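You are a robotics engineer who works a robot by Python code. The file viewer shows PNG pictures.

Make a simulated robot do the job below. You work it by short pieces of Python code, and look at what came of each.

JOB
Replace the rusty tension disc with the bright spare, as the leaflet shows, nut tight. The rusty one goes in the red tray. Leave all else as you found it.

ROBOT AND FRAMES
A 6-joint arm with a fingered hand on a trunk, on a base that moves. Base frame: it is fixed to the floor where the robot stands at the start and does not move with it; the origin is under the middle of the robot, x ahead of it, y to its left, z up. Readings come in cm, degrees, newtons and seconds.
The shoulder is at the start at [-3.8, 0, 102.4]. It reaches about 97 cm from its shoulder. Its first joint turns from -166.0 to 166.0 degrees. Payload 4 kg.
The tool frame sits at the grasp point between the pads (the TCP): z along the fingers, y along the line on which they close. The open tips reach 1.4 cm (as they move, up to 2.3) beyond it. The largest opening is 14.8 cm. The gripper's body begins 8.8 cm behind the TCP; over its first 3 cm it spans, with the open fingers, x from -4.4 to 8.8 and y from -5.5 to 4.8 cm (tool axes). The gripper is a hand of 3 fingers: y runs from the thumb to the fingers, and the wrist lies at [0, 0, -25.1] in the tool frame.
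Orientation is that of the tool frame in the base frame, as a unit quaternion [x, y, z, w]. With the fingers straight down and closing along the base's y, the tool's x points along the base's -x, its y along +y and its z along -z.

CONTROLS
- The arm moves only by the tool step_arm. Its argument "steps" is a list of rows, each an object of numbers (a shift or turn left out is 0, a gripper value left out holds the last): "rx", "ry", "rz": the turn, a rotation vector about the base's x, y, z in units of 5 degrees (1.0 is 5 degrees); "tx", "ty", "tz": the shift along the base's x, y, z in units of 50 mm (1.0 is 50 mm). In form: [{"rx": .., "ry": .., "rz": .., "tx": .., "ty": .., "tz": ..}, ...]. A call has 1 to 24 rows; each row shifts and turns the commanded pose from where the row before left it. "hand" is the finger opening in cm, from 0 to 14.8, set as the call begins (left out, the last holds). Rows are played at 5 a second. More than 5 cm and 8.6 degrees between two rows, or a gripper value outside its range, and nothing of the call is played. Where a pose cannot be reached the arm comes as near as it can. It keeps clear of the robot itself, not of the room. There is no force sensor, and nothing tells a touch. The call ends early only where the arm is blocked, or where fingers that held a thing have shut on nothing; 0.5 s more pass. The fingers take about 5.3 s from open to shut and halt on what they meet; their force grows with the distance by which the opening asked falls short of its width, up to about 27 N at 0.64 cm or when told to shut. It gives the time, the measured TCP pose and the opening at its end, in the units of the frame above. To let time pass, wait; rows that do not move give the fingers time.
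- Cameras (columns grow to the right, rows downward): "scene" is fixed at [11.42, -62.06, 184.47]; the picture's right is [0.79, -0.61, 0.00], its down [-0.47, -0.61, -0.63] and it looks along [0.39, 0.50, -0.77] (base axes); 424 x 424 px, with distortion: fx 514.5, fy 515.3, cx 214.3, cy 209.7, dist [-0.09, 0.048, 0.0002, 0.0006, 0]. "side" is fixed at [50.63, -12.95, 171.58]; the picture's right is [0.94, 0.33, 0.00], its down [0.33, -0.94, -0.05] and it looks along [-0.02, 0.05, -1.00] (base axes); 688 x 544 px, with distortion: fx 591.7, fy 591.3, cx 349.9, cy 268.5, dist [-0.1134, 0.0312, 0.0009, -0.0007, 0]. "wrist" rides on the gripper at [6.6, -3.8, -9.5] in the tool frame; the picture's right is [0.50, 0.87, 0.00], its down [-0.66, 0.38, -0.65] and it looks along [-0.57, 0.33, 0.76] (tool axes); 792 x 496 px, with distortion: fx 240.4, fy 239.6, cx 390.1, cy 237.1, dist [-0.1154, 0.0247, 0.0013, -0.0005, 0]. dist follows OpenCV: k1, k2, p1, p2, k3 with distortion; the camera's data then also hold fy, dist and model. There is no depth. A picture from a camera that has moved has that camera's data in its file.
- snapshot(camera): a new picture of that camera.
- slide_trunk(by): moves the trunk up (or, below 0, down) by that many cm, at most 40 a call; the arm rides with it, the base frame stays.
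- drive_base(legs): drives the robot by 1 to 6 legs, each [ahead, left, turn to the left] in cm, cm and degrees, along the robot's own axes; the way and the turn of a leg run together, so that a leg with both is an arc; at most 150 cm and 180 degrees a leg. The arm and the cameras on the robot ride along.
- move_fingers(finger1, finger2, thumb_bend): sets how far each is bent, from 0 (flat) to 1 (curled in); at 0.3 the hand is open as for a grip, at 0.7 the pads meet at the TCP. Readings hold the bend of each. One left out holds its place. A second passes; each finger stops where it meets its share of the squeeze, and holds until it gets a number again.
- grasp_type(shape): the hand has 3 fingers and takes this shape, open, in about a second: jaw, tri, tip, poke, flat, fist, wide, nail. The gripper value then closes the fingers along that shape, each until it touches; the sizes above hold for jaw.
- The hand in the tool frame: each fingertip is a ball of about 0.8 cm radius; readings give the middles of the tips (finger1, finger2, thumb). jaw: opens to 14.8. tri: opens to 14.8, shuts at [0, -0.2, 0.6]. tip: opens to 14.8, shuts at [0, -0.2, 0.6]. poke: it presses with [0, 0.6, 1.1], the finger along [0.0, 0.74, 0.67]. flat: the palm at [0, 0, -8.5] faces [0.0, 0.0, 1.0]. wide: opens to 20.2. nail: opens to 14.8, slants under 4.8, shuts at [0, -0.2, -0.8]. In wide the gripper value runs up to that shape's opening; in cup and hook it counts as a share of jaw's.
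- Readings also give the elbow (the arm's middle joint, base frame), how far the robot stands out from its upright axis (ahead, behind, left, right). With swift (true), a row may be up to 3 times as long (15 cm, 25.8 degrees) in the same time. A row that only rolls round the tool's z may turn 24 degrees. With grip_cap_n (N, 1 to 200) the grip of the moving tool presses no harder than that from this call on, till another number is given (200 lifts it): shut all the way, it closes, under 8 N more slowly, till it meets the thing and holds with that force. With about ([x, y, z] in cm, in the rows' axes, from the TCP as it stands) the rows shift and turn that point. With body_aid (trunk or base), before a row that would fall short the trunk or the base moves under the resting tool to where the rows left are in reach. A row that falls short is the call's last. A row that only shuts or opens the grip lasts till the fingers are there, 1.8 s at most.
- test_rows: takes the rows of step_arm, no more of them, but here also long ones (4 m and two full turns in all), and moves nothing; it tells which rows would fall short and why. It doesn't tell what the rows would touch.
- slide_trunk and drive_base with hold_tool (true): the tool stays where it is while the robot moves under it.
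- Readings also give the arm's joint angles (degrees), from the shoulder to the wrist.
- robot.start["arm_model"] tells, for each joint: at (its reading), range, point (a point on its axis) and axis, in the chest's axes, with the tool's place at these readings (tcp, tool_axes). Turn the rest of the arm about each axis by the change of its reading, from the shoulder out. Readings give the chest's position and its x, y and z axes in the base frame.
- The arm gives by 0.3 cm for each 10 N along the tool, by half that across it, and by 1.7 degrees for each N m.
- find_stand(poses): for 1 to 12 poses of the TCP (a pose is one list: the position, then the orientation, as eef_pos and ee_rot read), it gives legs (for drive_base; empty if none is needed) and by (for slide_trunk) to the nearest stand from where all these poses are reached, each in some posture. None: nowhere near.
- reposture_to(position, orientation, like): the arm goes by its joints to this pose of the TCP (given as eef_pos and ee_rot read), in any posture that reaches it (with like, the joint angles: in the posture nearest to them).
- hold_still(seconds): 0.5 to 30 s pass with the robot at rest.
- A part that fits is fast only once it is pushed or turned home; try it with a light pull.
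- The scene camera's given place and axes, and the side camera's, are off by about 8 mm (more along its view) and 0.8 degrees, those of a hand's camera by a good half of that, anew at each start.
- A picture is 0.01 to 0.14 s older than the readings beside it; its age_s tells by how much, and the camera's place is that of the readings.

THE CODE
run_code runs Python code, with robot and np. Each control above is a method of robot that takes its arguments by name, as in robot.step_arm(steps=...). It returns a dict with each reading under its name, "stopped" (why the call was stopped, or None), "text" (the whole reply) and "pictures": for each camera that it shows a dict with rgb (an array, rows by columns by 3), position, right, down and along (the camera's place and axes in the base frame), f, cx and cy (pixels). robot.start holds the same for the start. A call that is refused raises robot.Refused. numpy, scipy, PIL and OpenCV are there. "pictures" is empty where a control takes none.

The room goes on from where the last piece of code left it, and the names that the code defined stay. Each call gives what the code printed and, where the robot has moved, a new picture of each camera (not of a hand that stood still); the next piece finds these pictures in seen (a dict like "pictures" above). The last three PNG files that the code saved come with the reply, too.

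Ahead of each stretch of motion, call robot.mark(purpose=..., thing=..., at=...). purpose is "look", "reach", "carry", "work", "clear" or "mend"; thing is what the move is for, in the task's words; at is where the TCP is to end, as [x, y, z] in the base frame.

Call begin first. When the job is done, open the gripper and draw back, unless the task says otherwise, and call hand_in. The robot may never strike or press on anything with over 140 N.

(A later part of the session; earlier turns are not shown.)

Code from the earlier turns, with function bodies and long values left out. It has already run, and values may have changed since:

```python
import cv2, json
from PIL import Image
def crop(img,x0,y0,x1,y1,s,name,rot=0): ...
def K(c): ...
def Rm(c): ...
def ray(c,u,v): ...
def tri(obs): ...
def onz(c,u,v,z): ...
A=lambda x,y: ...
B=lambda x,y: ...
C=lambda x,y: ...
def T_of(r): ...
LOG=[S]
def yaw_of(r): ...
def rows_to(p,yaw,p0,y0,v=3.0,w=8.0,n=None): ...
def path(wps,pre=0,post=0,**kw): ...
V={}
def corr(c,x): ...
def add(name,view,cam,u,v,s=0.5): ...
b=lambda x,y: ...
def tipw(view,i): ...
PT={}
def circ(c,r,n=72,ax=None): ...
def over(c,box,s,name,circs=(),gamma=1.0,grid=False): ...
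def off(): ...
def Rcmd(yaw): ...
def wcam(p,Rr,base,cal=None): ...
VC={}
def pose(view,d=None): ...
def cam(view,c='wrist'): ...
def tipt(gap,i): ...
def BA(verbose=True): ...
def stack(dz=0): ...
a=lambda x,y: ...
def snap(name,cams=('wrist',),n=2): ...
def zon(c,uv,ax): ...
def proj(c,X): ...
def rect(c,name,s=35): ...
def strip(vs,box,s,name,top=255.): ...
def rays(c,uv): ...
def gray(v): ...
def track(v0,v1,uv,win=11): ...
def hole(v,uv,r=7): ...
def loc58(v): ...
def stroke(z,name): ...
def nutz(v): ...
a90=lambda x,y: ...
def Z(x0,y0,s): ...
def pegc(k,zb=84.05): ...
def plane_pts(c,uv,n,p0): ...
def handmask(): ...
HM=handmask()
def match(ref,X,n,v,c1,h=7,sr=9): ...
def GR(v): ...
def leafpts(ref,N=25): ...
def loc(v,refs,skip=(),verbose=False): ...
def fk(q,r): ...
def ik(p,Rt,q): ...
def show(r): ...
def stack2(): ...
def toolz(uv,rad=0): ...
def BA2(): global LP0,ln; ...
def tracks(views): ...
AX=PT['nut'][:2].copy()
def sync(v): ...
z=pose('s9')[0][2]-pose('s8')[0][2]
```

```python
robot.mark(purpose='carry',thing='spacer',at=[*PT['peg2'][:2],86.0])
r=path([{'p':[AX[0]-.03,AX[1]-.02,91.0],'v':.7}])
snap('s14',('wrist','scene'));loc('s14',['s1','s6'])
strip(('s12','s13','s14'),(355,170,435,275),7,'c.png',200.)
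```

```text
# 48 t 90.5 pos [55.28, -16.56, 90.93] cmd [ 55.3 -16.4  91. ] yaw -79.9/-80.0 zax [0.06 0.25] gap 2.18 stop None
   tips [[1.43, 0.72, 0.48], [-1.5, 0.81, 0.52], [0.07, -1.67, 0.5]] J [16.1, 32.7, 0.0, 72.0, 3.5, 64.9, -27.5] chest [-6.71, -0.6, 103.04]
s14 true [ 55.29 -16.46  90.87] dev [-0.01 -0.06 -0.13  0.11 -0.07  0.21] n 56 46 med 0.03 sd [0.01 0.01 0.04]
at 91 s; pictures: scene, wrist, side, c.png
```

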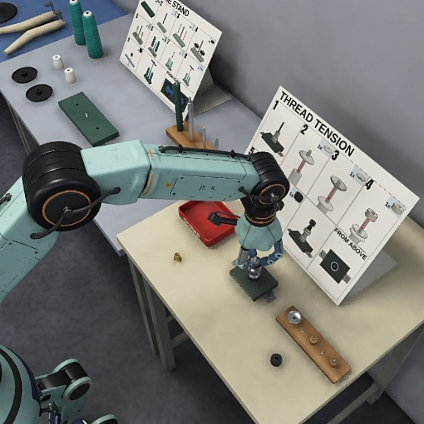

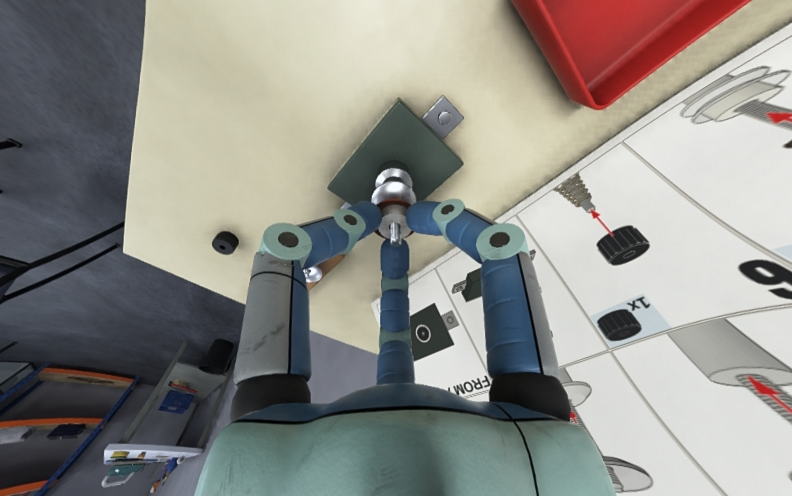

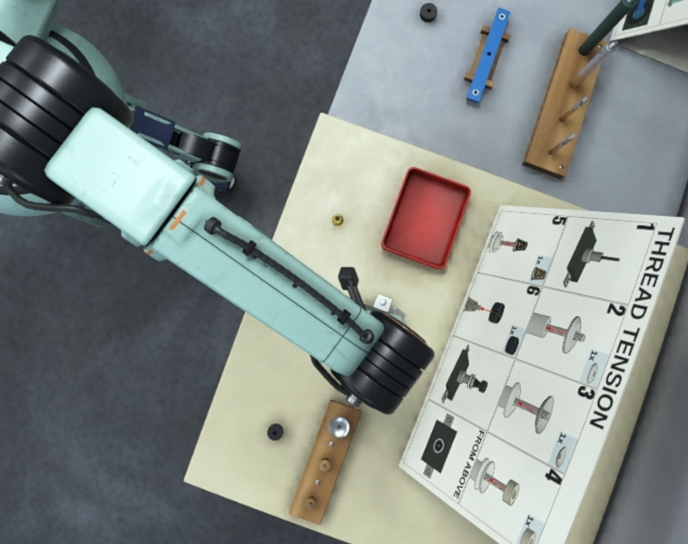

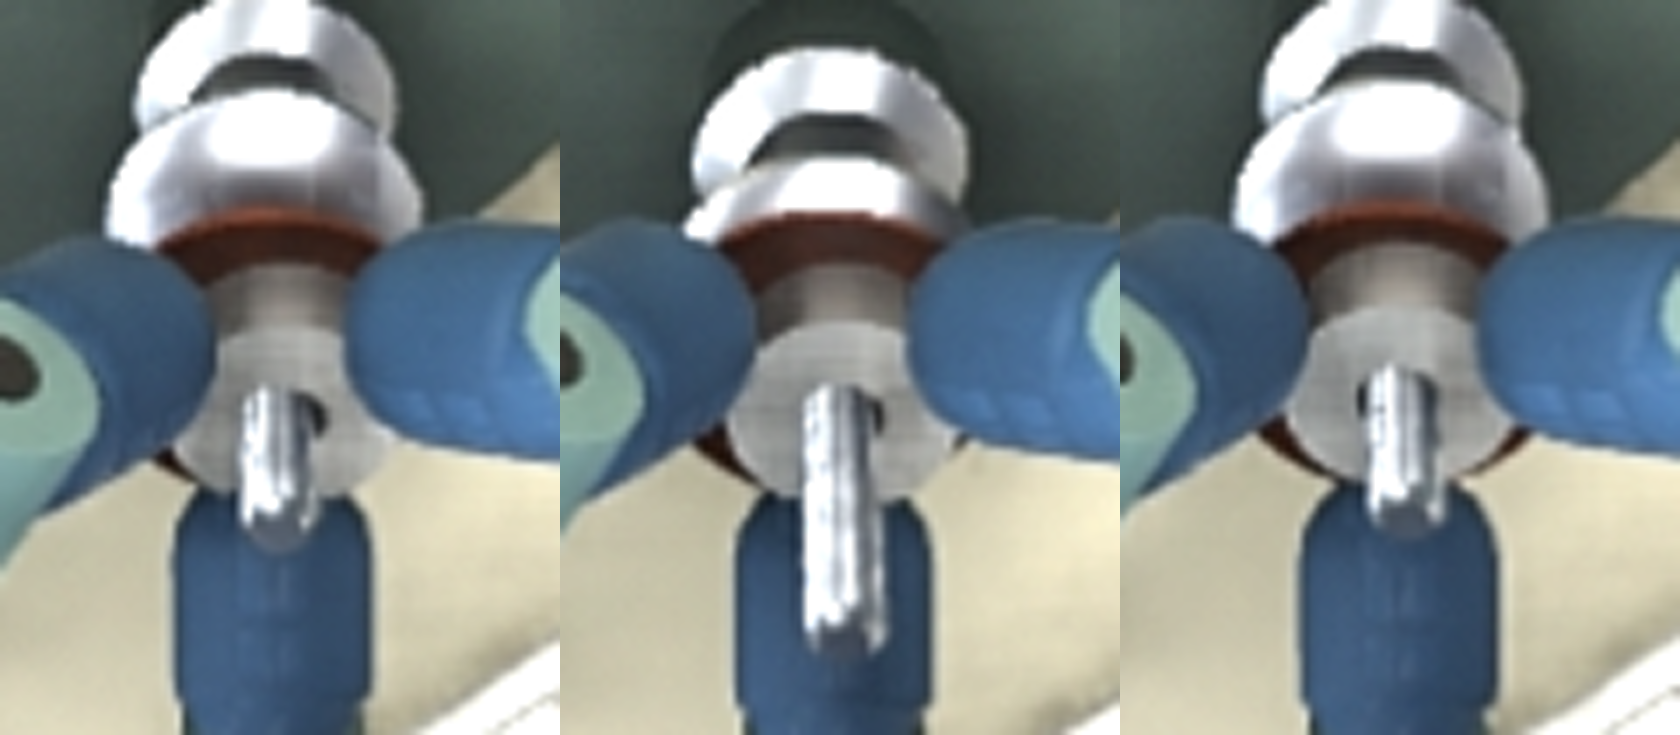

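```python
def fplane(c,uv,i,w,ps=None):
    a_=np.radians([30,150,270][i]);er=np.array([np.cos(a_),np.sin(a_),0]);n=np.array([-er[1],er[0],0])
    o,d=ray(c,*uv)
    if ps is not None: o=ps[1].inv().apply(o-ps[0]);d=ps[1].inv().apply(d)
    n=n*np.sign(n@o);X_=o+d*(w-o@n)/(d@n);return np.array([X_@er,X_[2]])
def dark(v,uv,r=9):
    g=gray(v).astype(float);u0,v0=uv
    for _ in range(3):
        x,y=int(round(u0)),int(round(v0));yy,xx=np.mgrid[y-r:y+r+1,x-r:x+r+1];w=g[y-r:y+r+1,x-r:x+r+1]
        m=np.clip((115-w)/40,0,1)*(((xx-u0)**2+(yy-v0)**2*1.3)<r*r);u0,v0=(m*xx).sum()/m.sum(),(m*yy).sum()/m.sum()
    return u0,v0
ct=cam('tool')
for v,dip,pip in [('v2',(462,202),(515,236)),('s6',(449,207),(500,239)),('v3',(446,210),(501,238)),('w3',(447,209),(497,240)),('w7',(452,208),(504,238)),('s3',(439,212),(489,242)),('s7',(451,206),(503,238)),('s9',(445,210),(497,240)),('s14',(448,208),(499,239)),('s4',(429,217),(474,247))]:
    D=fplane(ct,dark(v,dip,8),0,.85);Pp=fplane(ct,dark(v,pip,13),0,.95);t=V[v]['r']['fingertips'][0];T=np.array([np.hypot(*t[:2]),t[2]])
    print(v,'gap',V[v]['r']['finger_gap'],'tip',T,'DIP',D,'PIP',Pp,'len',np.round([np.linalg.norm(T-D),np.linalg.norm(D-Pp)],2),'slant',np.round(np.degrees([np.arctan2(D[0]-T[0],T[1]-D[1]),np.arctan2(Pp[0]-D[0],D[1]-Pp[1])]),1))
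zq=Z(225,225,14)
for uv,w in[((645,407),.85),((762,303),.95),((530,402),0)]: print(fplane(cam('s3','scene'),zq(*uv),1,w,pose('s3')))
crop(V['v0']['wrist']['rgb'],200,135,290,225,10,'a.png')
Image.fromarray(np.hstack([cv2.resize((255*(V[v]['scene']['rgb'][240:290,232:284]/255.)**.6).astype('u1'),None,fx=14,fy=14,interpolation=cv2.INTER_CUBIC) for v in('s13','s14')])).save('b.png')
```

```text
v2 gap 3.56 tip [2.59 0.45] DIP [ 4.12 -0.94] PIP [ 5.32 -4.12] len [2.06 3.4 ] slant [47.6 20.6]
s6 gap 2.13 tip [1.83 0.68] DIP [ 3.48 -0.81] PIP [ 4.82 -3.97] len [2.23 3.43] slant [47.9 22.9]
v3 gap 2.59 tip [1.44 0.36] DIP [ 3.32 -0.89] PIP [ 4.81 -3.98] len [2.26 3.42] slant [56.3 25.7]
w3 gap 2.09 tip [1.63 0.49] DIP [ 3.35 -0.91] PIP [ 4.76 -3.99] len [2.22 3.39] slant [51.1 24.5]
w7 gap 3.3 tip [1.98 0.35] DIP [ 3.48 -0.94] PIP [ 4.99 -4.02] len [1.98 3.42] slant [49.3 26.1]
s3 gap 1.2 tip [1.29 0.55] DIP [ 3.01 -0.9 ] PIP [ 4.47 -3.94] len [2.24 3.37] slant [49.8 25.7]
s7 gap 2.26 tip [2.01 0.55] DIP [ 3.59 -0.79] PIP [ 4.89 -3.99] len [2.07 3.44] slant [49.5 22.1]
s9 gap 2.05 tip [1.5  0.51] DIP [ 3.23 -0.84] PIP [ 4.71 -3.95] len [2.2  3.44] slant [52.  25.4]
s14 gap 2.18 tip [1.6  0.48] DIP [ 3.36 -0.88] PIP [ 4.81 -3.98] len [2.22 3.42] slant [52.4 25.1]
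s4 gap 0.0 tip [0.86 0.7 ] DIP [ 2.37 -0.86] PIP [ 3.87 -3.89] len [2.18 3.38] slant [44.2 26.4]
[ 3.31 -0.86]
[ 4.76 -4.08]
[1.57 0.75]
at 91 s; pictures: a.png, b.png
```

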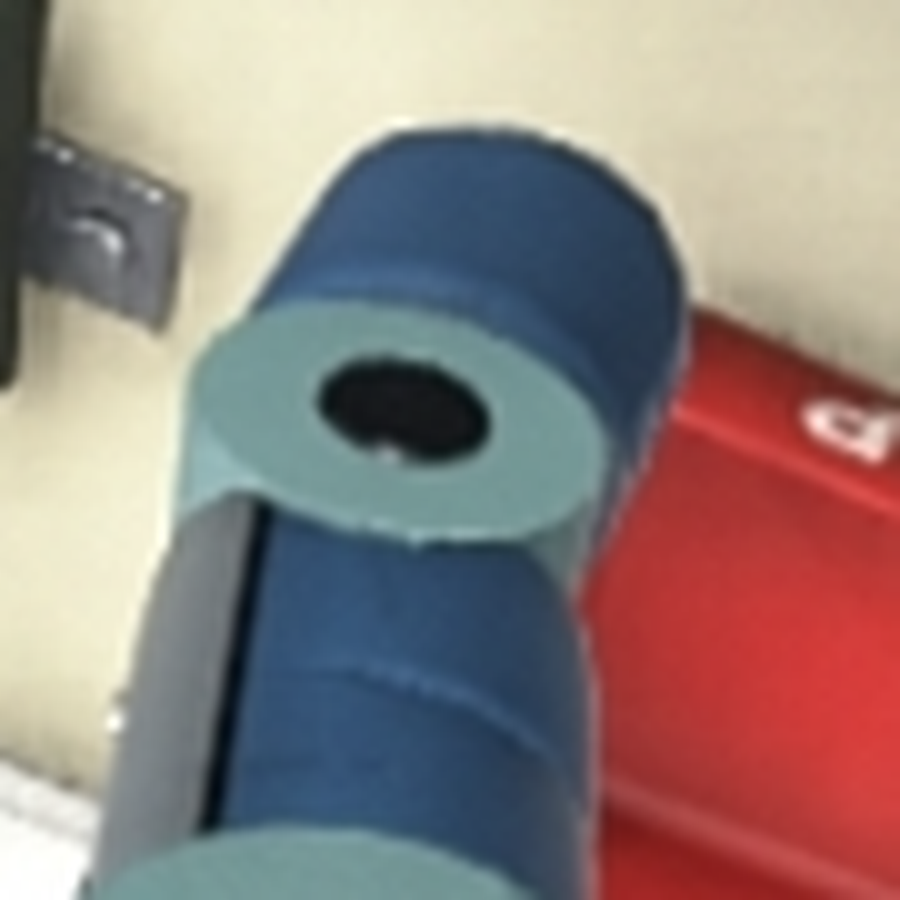

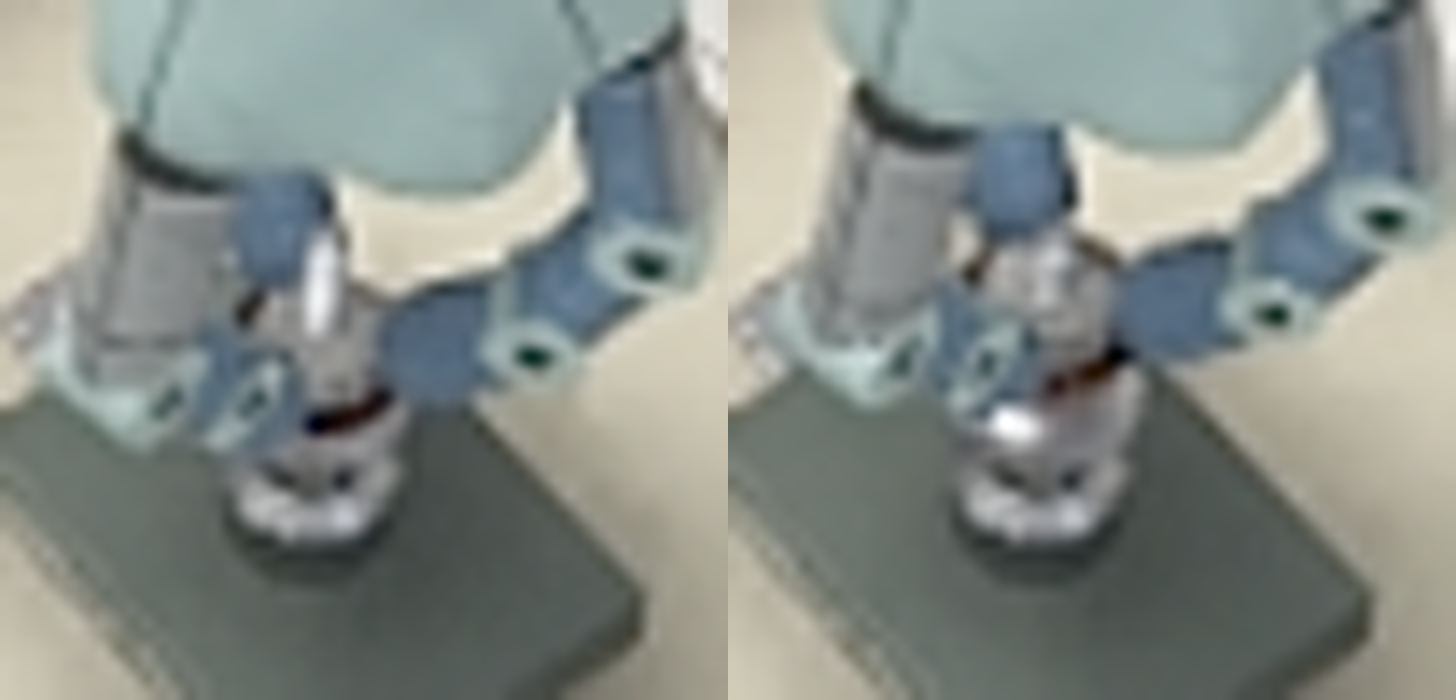

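```python
robot.mark(purpose='mend',thing='spacer',at=[*AX,89.5])
r=path([{'p':[AX[0],AX[1]+.02,89.55],'v':.7}])
r=path([],post=2,hand=3.4)
r=robot.grasp_type(shape='nail');LOG.append(r);show(r)
r=path([],post=14,hand=4.0,grip_cap_n=10)
snap('s15',('wrist','scene'));loc('s15',['s1','s6'])
```

```text
# 49 t 91.6 pos [55.29, -16.49, 89.35] cmd [ 55.33 -16.36  89.55] yaw -79.9/-80.0 zax [-0.1   0.23] gap 2.19 stop None
   tips [[1.45, 0.79, 0.42], [-1.5, 0.81, 0.52], [0.07, -1.67, 0.5]] J [16.0, 33.6, 0.0, 72.8, 3.5, 63.4, -27.5] chest [-6.71, -0.59, 103.03]
# 50 t 92.7 pos [55.29, -16.51, 89.33] cmd [ 55.33 -16.36  89.55] yaw -79.9/-80.0 zax [-0.1   0.23] gap 3.27 stop None
   tips [[2.19, 1.25, 0.57], [-2.04, 1.25, 0.57], [0.0, -2.47, 0.63]] J [16.0, 33.6, 0.0, 72.8, 3.5, 63.3, -27.5] chest [-6.71, -0.6, 103.03]
# 51 t 93.6 pos [55.29, -16.51, 89.34] cmd [ 55.33 -16.36  89.55] yaw -79.9/-80.0 zax [-0.1   0.23] gap 14.28 stop None
   tips [[7.02, 3.98, 0.76], [-7.0, 4.01, 0.71], [0.04, -8.09, 0.72]] J [16.0, 33.6, 0.0, 72.8, 3.5, 63.3, -27.5] chest [-6.71, -0.6, 103.03]
# 52 t 98.8 pos [55.29, -16.51, 89.33] cmd [ 55.33 -16.36  89.55] yaw -79.9/-80.0 zax [-0.1   0.23] gap 4.04 stop None
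   tips [[2.46, 1.49, -0.85], [-2.4, 1.48, -0.79], [-0.08, -2.81, -0.82]] J [16.0, 33.6, 0.0, 72.8, 3.5, 63.3, -27.5] chest [-6.71, -0.6, 103.03]
s15 true [ 55.35 -16.39  89.57] dev [ 0.02 -0.04  0.02  0.13 -0.02  0.26] n 46 36 med 0.04 sd [0.01 0.01 0.04]
at 99 s; pictures: scene, wrist, side
```

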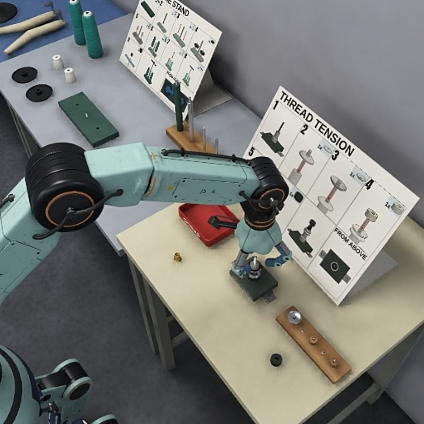

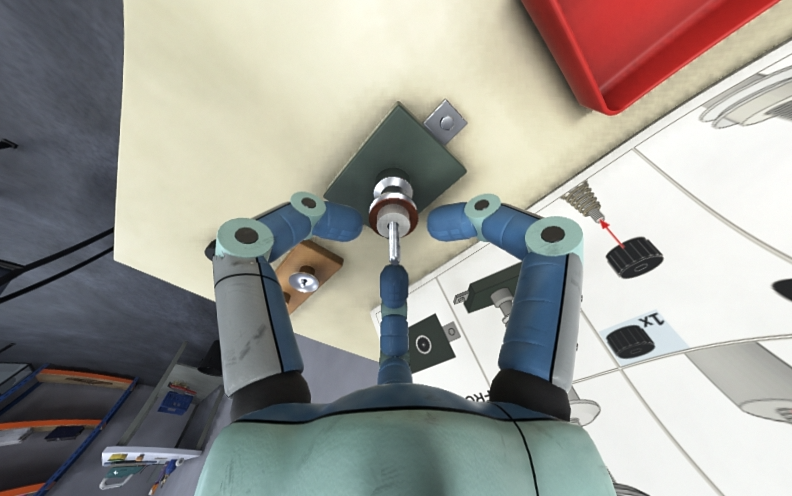

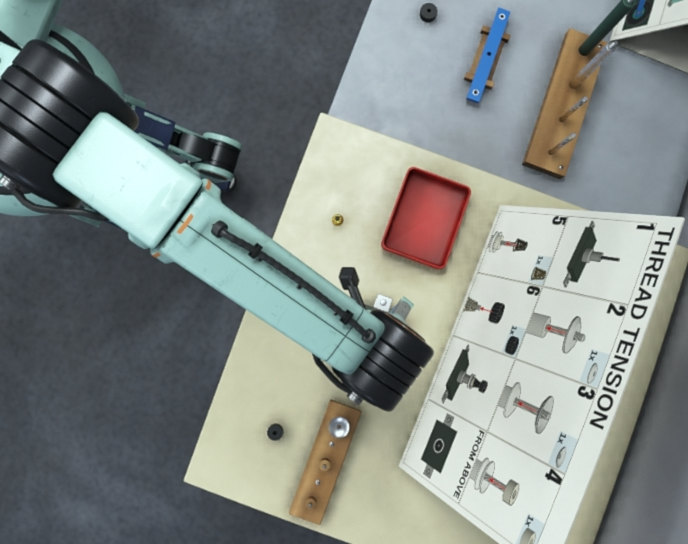

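```python
cv2.fillPoly(HM,[np.array([[212,400],[205,218],[290,183],[500,183],[592,215],[585,400]])],0)
def slant(v,dip,pip):
    D=fplane(ct,dark(v,dip,8),0,.85);Pp=fplane(ct,dark(v,pip,13),0,.95);t=V[v]['r']['fingertips'][0];T=np.array([np.hypot(*t[:2]),t[2]])
    print(v,'gap',V[v]['r']['finger_gap'],'tip',T,'DIP',D,'PIP',Pp,'len',np.round([np.linalg.norm(T-D),np.linalg.norm(D-Pp)],2),'slant',np.round(np.degrees([np.arctan2(D[0]-T[0],T[1]-D[1]),np.arctan2(Pp[0]-D[0],D[1]-Pp[1])]),1))
slant('s15',(481,205),(552,235))
robot.mark(purpose='reach',thing='spacer',at=[*AX,88.1])
r=path([],post=3,hand=2.0)
snap('s16',('wrist','scene'))
strip(('s15','s16'),(300,170,490,290),4.5,'c.png',220.)
```

```text
s15 gap 4.04 tip [ 2.88 -0.85] DIP [ 4.83 -1.6 ] PIP [ 6.4  -4.62] len [2.09 3.41] slant [69.1 27.3]
# 53 t 100.4 pos [55.29, -16.51, 89.33] cmd [ 55.33 -16.36  89.55] yaw -79.9/-80.0 zax [-0.1   0.23] gap 2.01 stop None
   tips [[1.59, 0.85, -0.86], [-1.54, 0.87, -0.78], [0.03, -1.85, -0.79]] J [16.0, 33.6, 0.0, 72.8, 3.5, 63.3, -27.5] chest [-6.71, -0.6, 103.03]
at 100 s; pictures: scene, wrist, side, c.png
```

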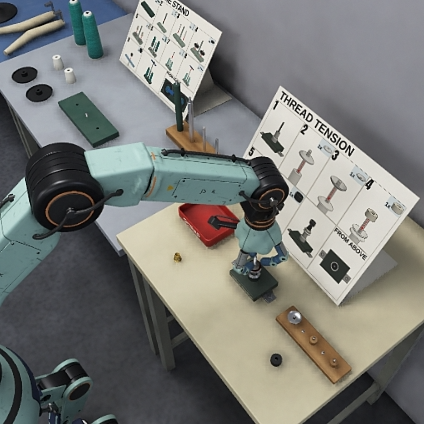

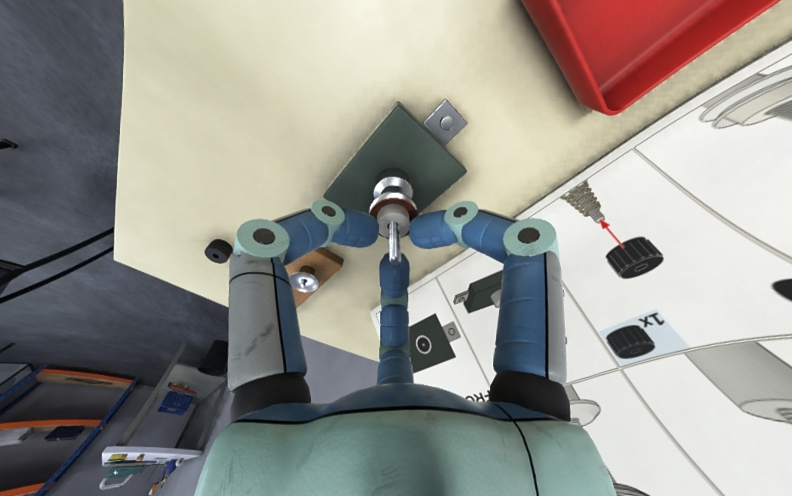

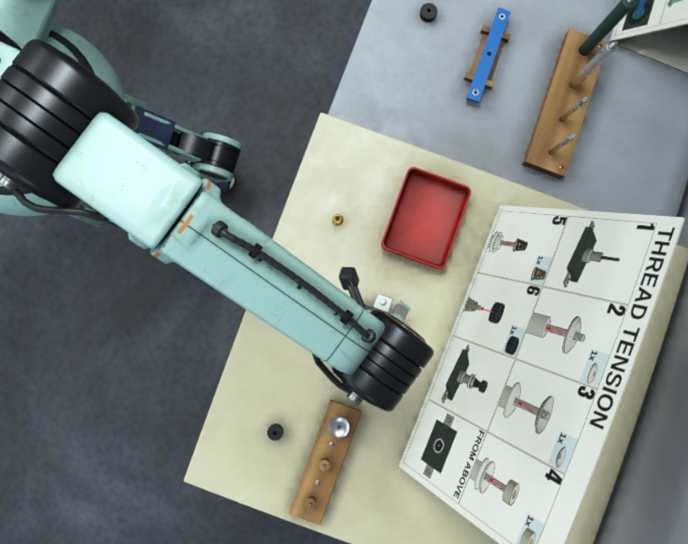

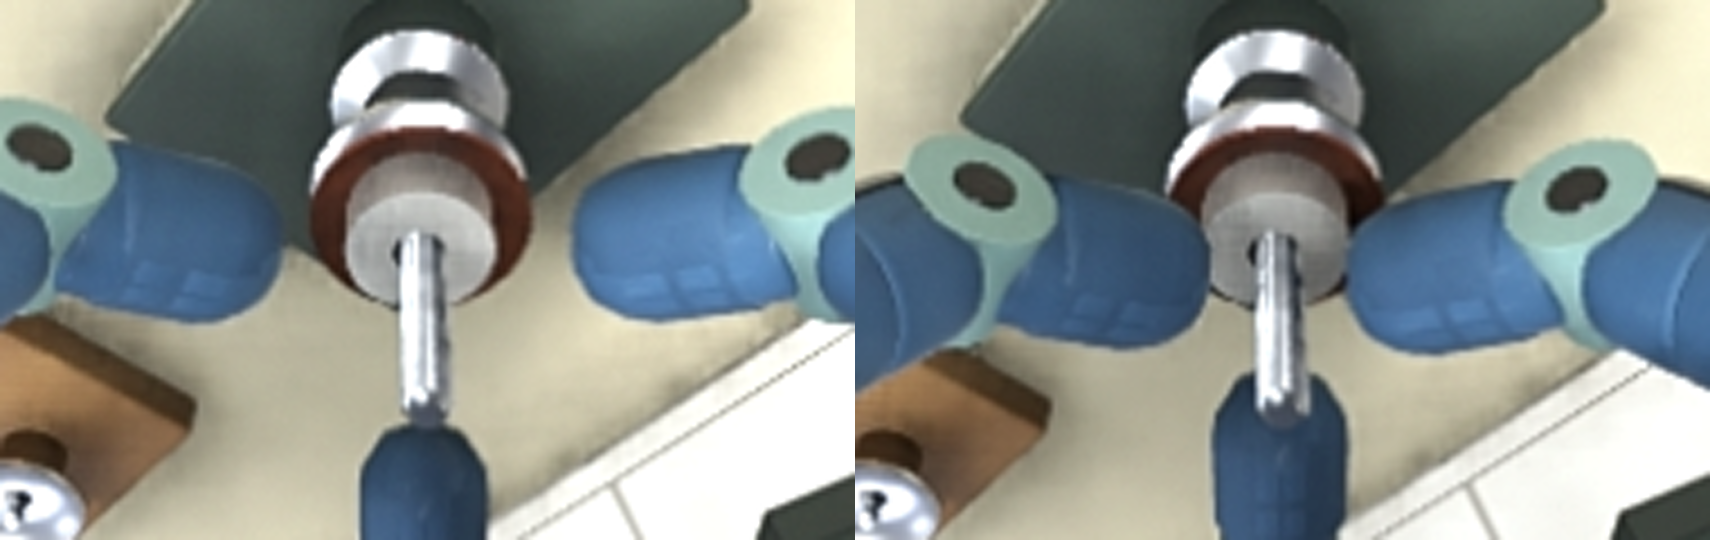

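```python
r=path([{'p':[AX[0]-.02,AX[1]+.02,87.85],'v':.6}])
snap('s17');loc('s17',['s1','s6'])
r=path([],post=3,hand=1.3,grip_cap_n=6)
snap('s18');loc('s18',['s1','s6'])
robot.mark(purpose='carry',thing='spacer',at=[*PT['peg2'][:2],84.8])
r=path([{'p':[AX[0]-.02,AX[1]+.02,90.0],'v':.75}])
snap('s19',('wrist','scene'));loc('s19',['s1','s6'])
strip(('s17','s18','s19'),(355,175,435,290),7,'c.png',200.)
```

```text
# 54 t 101.3 pos [55.39, -16.49, 88.03] cmd [ 55.31 -16.36  87.85] yaw -79.9/-80.0 zax [-0.01  0.16] gap 2.07 stop None
   tips [[1.48, 0.9, -0.84], [-1.47, 0.91, -0.91], [-0.05, -1.68, -0.89]] J [15.9, 34.5, 0.0, 73.6, 3.5, 61.5, -27.6] chest [-6.82, -0.47, 103.07]
s17 true [ 55.35 -16.41  88.15] dev [ 0.04 -0.06  0.3   0.09 -0.04  0.29] n 32 24 med 0.05 sd [0.01 0.01 0.04]
# 55 t 102.4 pos [55.44, -16.42, 87.86] cmd [ 55.31 -16.36  87.85] yaw -79.9/-80.0 zax [-0.01  0.16] gap 1.92 stop None
   tips [[1.22, 0.87, -1.02], [-1.27, 0.7, -0.98], [0.03, -1.55, -1.06]] J [15.9, 34.6, 0.0, 73.6, 3.5, 61.4, -27.5] chest [-6.81, -0.48, 103.06]
s18 true [ 55.34 -16.41  88.02] dev [ 0.03 -0.05  0.17  0.11 -0.04  0.29] n 31 23 med 0.05 sd [0.01 0.01 0.04]
# 56 t 103.4 pos [55.42, -16.41, 89.72] cmd [ 55.31 -16.36  90.  ] yaw -79.9/-80.0 zax [-0.1   0.23] gap 1.8 stop None
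   tips [[1.22, 0.87, -1.02], [-1.27, 0.7, -0.98], [-0.02, -1.55, -0.9]] J [16.0, 33.3, 0.0, 72.7, 3.5, 63.7, -27.5] chest [-6.77, -0.49, 103.06]
s19 true [ 55.32 -16.38  89.9 ] dev [ 0.01 -0.03 -0.1   0.11 -0.07  0.25] n 43 33 med 0.04 sd [0.01 0.01 0.05]
at 103 s; pictures: scene, wrist, side, c.png
```

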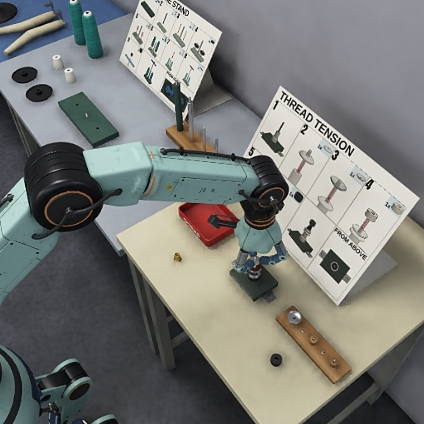

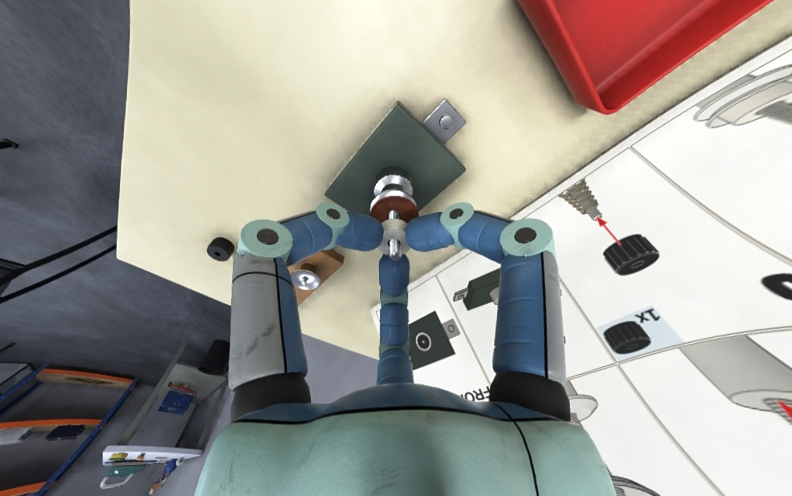

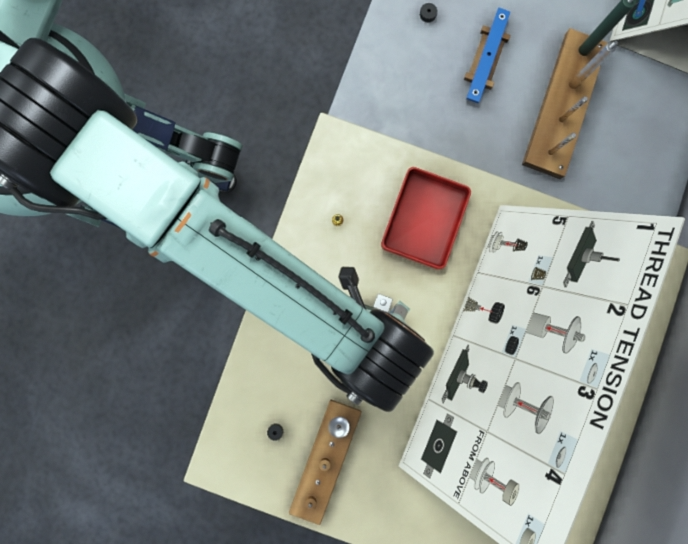

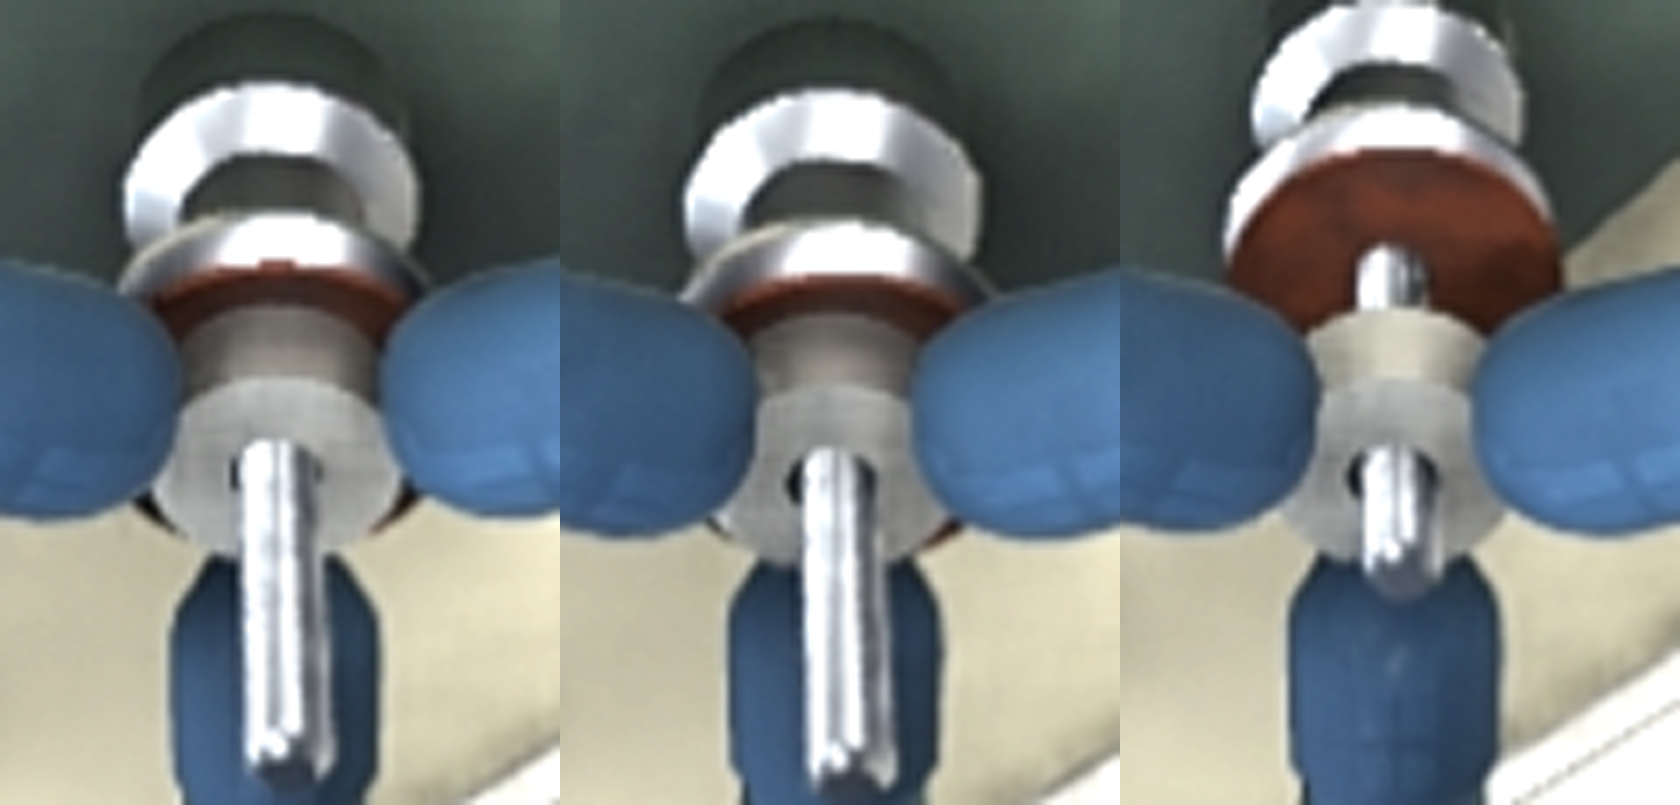

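```python
robot.mark(purpose='carry',thing='spacer',at=[46.5,-25,82.2])
r=path([{'p':[AX[0]-.02,AX[1]+.02,92.7],'v':.75}])
snap('s20',('wrist','scene'));loc('s20',['s1','s3'])
strip(('s19','s20'),(345,150,445,280),7,'c.png',220.)
```

```text
# 57 t 104.7 pos [55.35, -16.47, 92.47] cmd [ 55.31 -16.36  92.7 ] yaw -79.9/-80.0 zax [0.06 0.25] gap 1.8 stop None
   tips [[1.22, 0.87, -1.02], [-1.27, 0.7, -0.98], [-0.02, -1.55, -0.9]] J [16.2, 31.7, 0.0, 70.9, 3.4, 67.0, -27.5] chest [-6.77, -0.49, 103.06]
s20 true [ 55.26 -16.44  92.63] dev [-0.05 -0.08 -0.07  0.11 -0.09  0.22] n 45 35 med 0.06 sd [0.02 0.01 0.04]
at 105 s; pictures: scene, wrist, side, c.png
```

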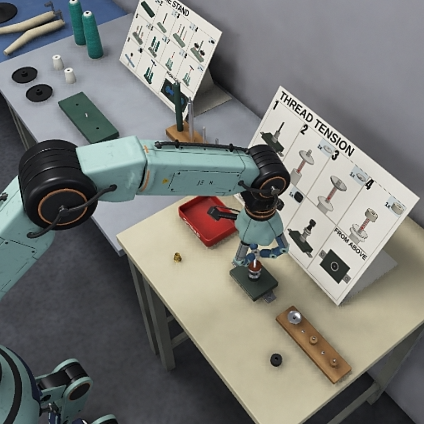

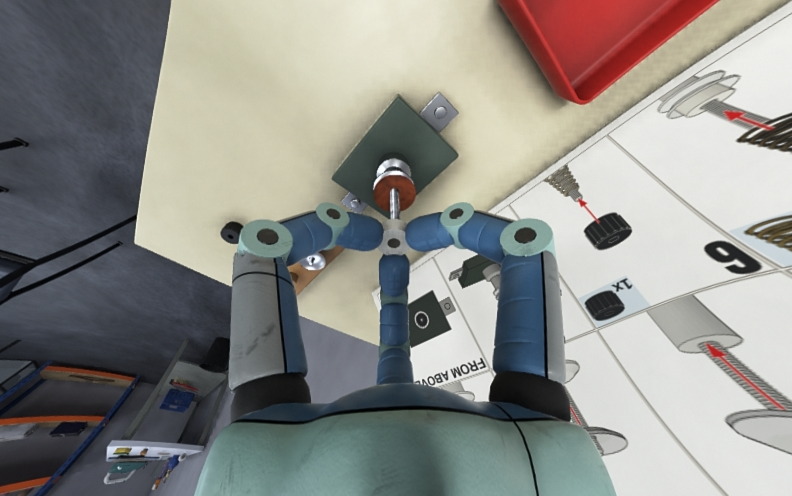

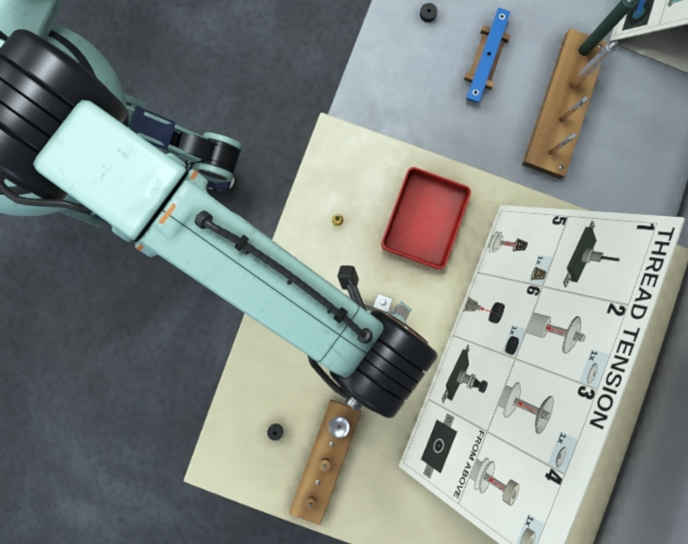

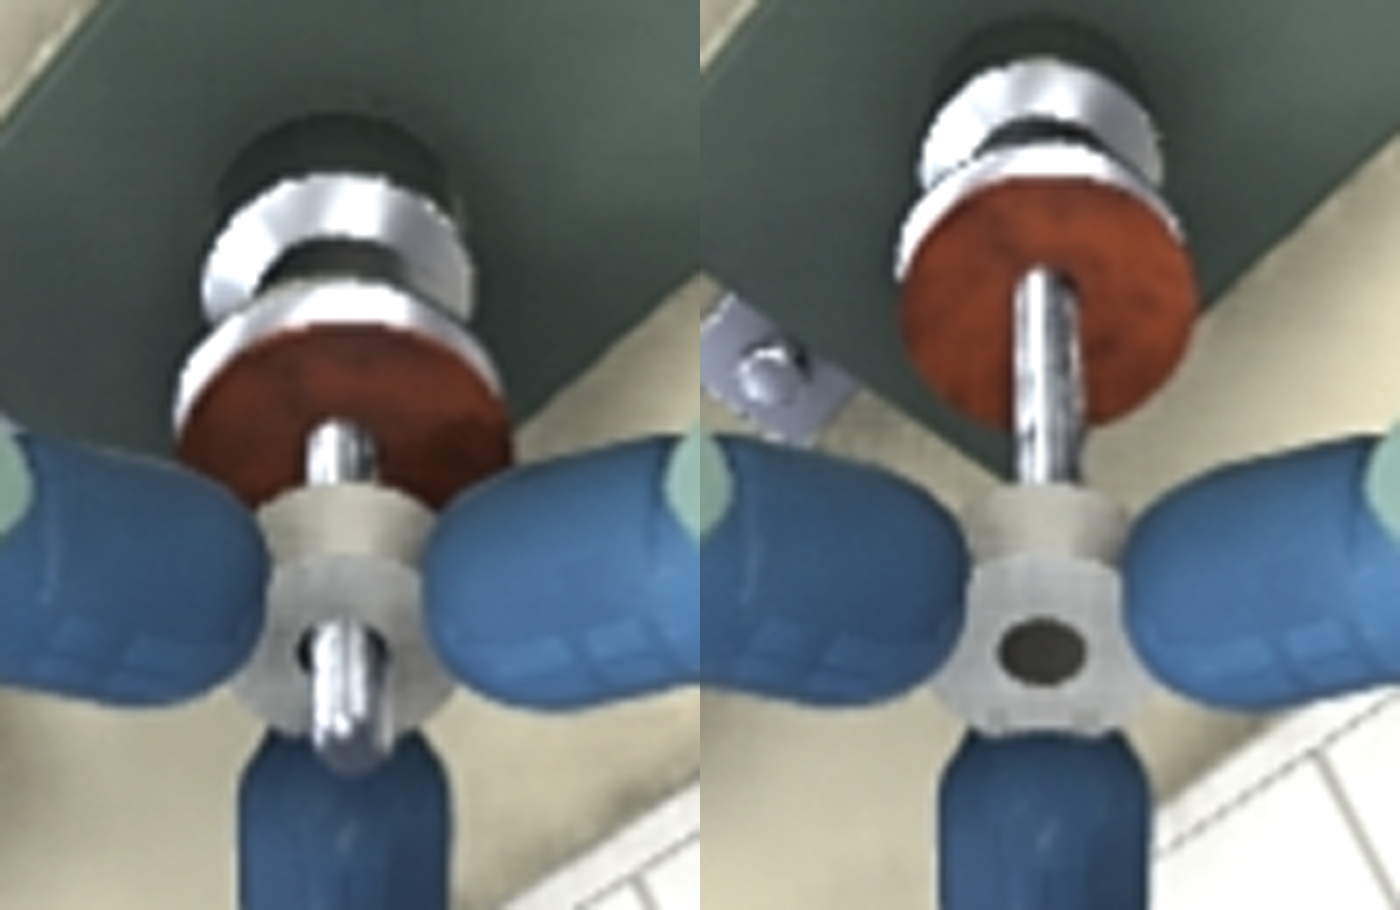

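```python
print('bottom',toolz((394,218.8),.99),'top',toolz((393.5,242.6)))
r=path([{'p':[54.5,-17.2,92.8],'n':1},{'p':[51,-20.6,92.0],'v':2.3},{'p':[47.5,-24,87.5],'v':2.4},{'p':[46.5,-25,84.2],'n':2},{'p':[46.5,-25,82.15],'v':.7}])
snap('s21');loc('s21',['s4','w8'])
strip(('s20','s21'),(345,180,445,280),7,'c.png',220.)
```

```text
bottom [ 0.86 -0.49  0.27] top [-0.02 -0.03 -0.57]
# 58 t 107.5 pos [46.48, -25.09, 81.99] cmd [ 46.5  -25.    82.15] yaw -79.9/-80.0 zax [-0.1   0.23] gap 1.82 stop None
   tips [[1.22, 0.87, -1.02], [-1.27, 0.7, -0.98], [-0.02, -1.55, -0.9]] J [26.9, 32.4, 0.0, 90.3, 6.8, 47.9, -41.3] chest [-6.78, -0.48, 103.07]
s21 true [ 46.44 -25.03  82.2 ] dev [-0.06 -0.03  0.05 -0.06  0.07  0.19] n 22 17 med 0.09 sd [0.03 0.03 0.05]
at 107 s; pictures: scene, wrist, side, c.png
```

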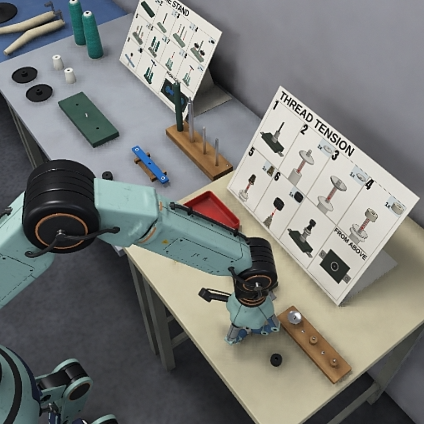

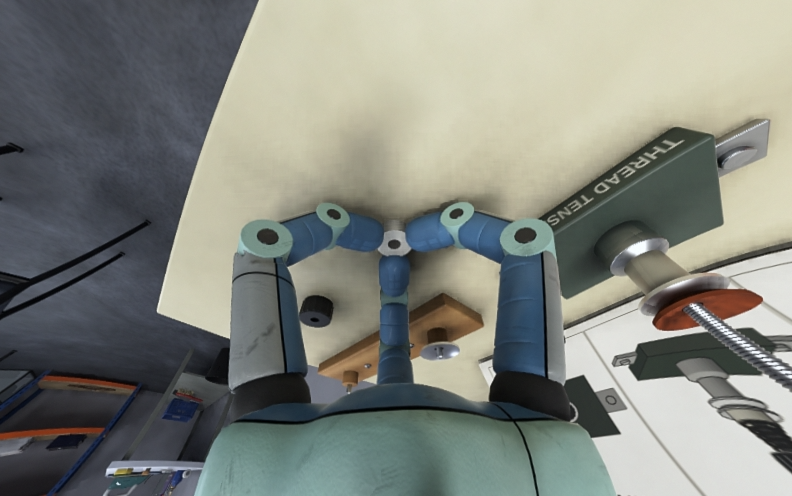

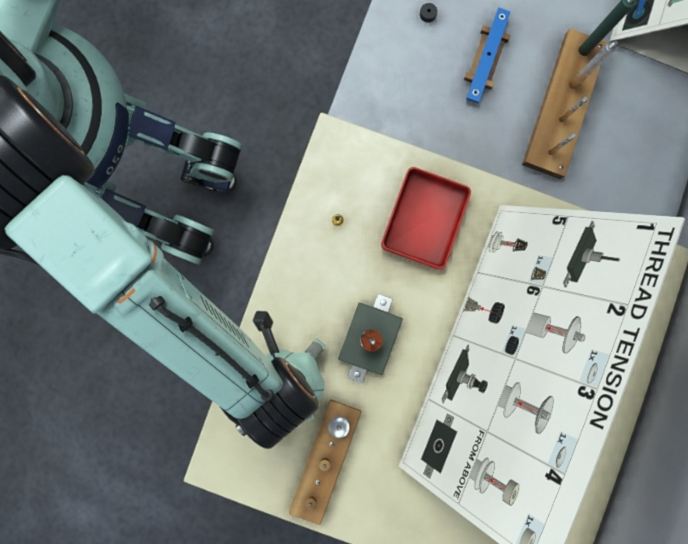

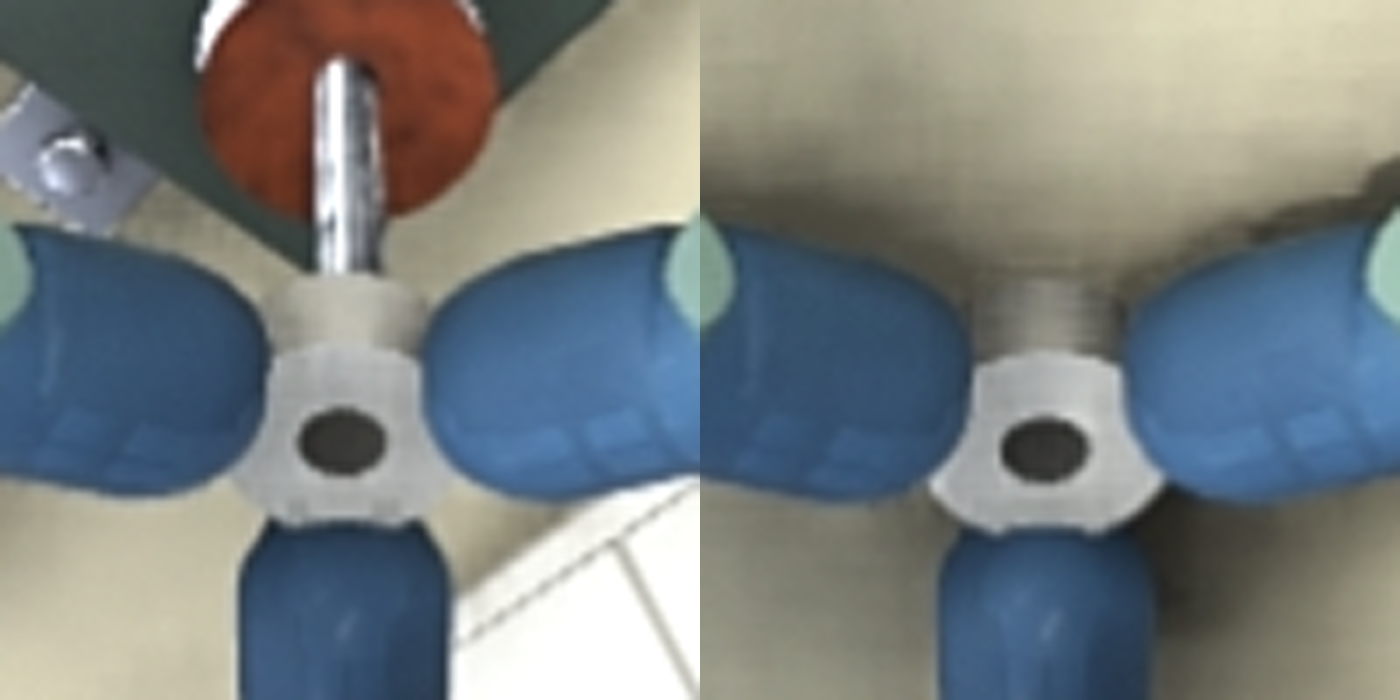

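```python
robot.mark(purpose='clear',thing='spacer',at=[46.5,-25,84.5])
r=path([],post=3,hand=3.7)
r=path([{'p':[46.5,-25,84.5],'n':2}])
snap('s22');loc('s22',['s4','w8'])
robot.mark(purpose='reach',thing='rusty tension disc',at=[*AX,87.9])
r=path([{'p':[47.5,-24,90.3],'v':3.2},{'p':[51.5,-20.2,93.0],'v':3.5},{'p':[*AX,92.7],'v':3},{'p':[*AX,91.7],'n':1},{'p':[*AX,88.9],'v':1.0}])
snap('r1',('wrist','scene','side'));loc('r1',['s1','s15'])
strip(('s22','r1'),(335,150,455,280),6,'c.png',240.)
```

```text
# 59 t 109.0 pos [46.44, -25.0, 82.05] cmd [ 46.5  -25.    82.15] yaw -79.9/-80.0 zax [-0.1   0.23] gap 3.66 stop None
   tips [[2.29, 1.3, -0.79], [-2.31, 1.29, -0.73], [-0.09, -2.69, -0.87]] J [26.9, 32.4, 0.0, 90.4, 6.8, 47.8, -41.3] chest [-6.77, -0.49, 103.06]
# 60 t 109.8 pos [46.59, -25.03, 84.29] cmd [ 46.5 -25.   84.5] yaw -79.9/-80.0 zax [-0.01  0.16] gap 3.66 stop None
   tips [[2.29, 1.3, -0.79], [-2.31, 1.29, -0.73], [-0.09, -2.69, -0.87]] J [27.0, 30.4, 0.0, 89.8, 6.6, 50.3, -41.0] chest [-6.77, -0.48, 103.06]
s22 true [ 46.46 -24.97  84.33] dev [-0.04  0.03 -0.17  0.03 -0.02  0.27] n 26 21 med 0.05 sd [0.02 0.03 0.05]
# 61 t 112.3 pos [55.35, -16.35, 88.79] cmd [ 55.33 -16.38  88.9 ] yaw -79.9/-80.0 zax [-0.1   0.23] gap 3.67 stop None
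   tips [[2.29, 1.3, -0.79], [-2.31, 1.29, -0.73], [-0.09, -2.69, -0.87]] J [15.9, 34.0, 0.0, 73.3, 3.5, 62.4, -27.5] chest [-6.78, -0.48, 103.06]
r1 true [ 55.32 -16.32  88.81] dev [-0.01  0.05 -0.09  0.13  0.1   0.26] n 41 33 med 0.03 sd [0.01 0.01 0.04]
at 112 s; pictures: scene, wrist, side, c.png
```

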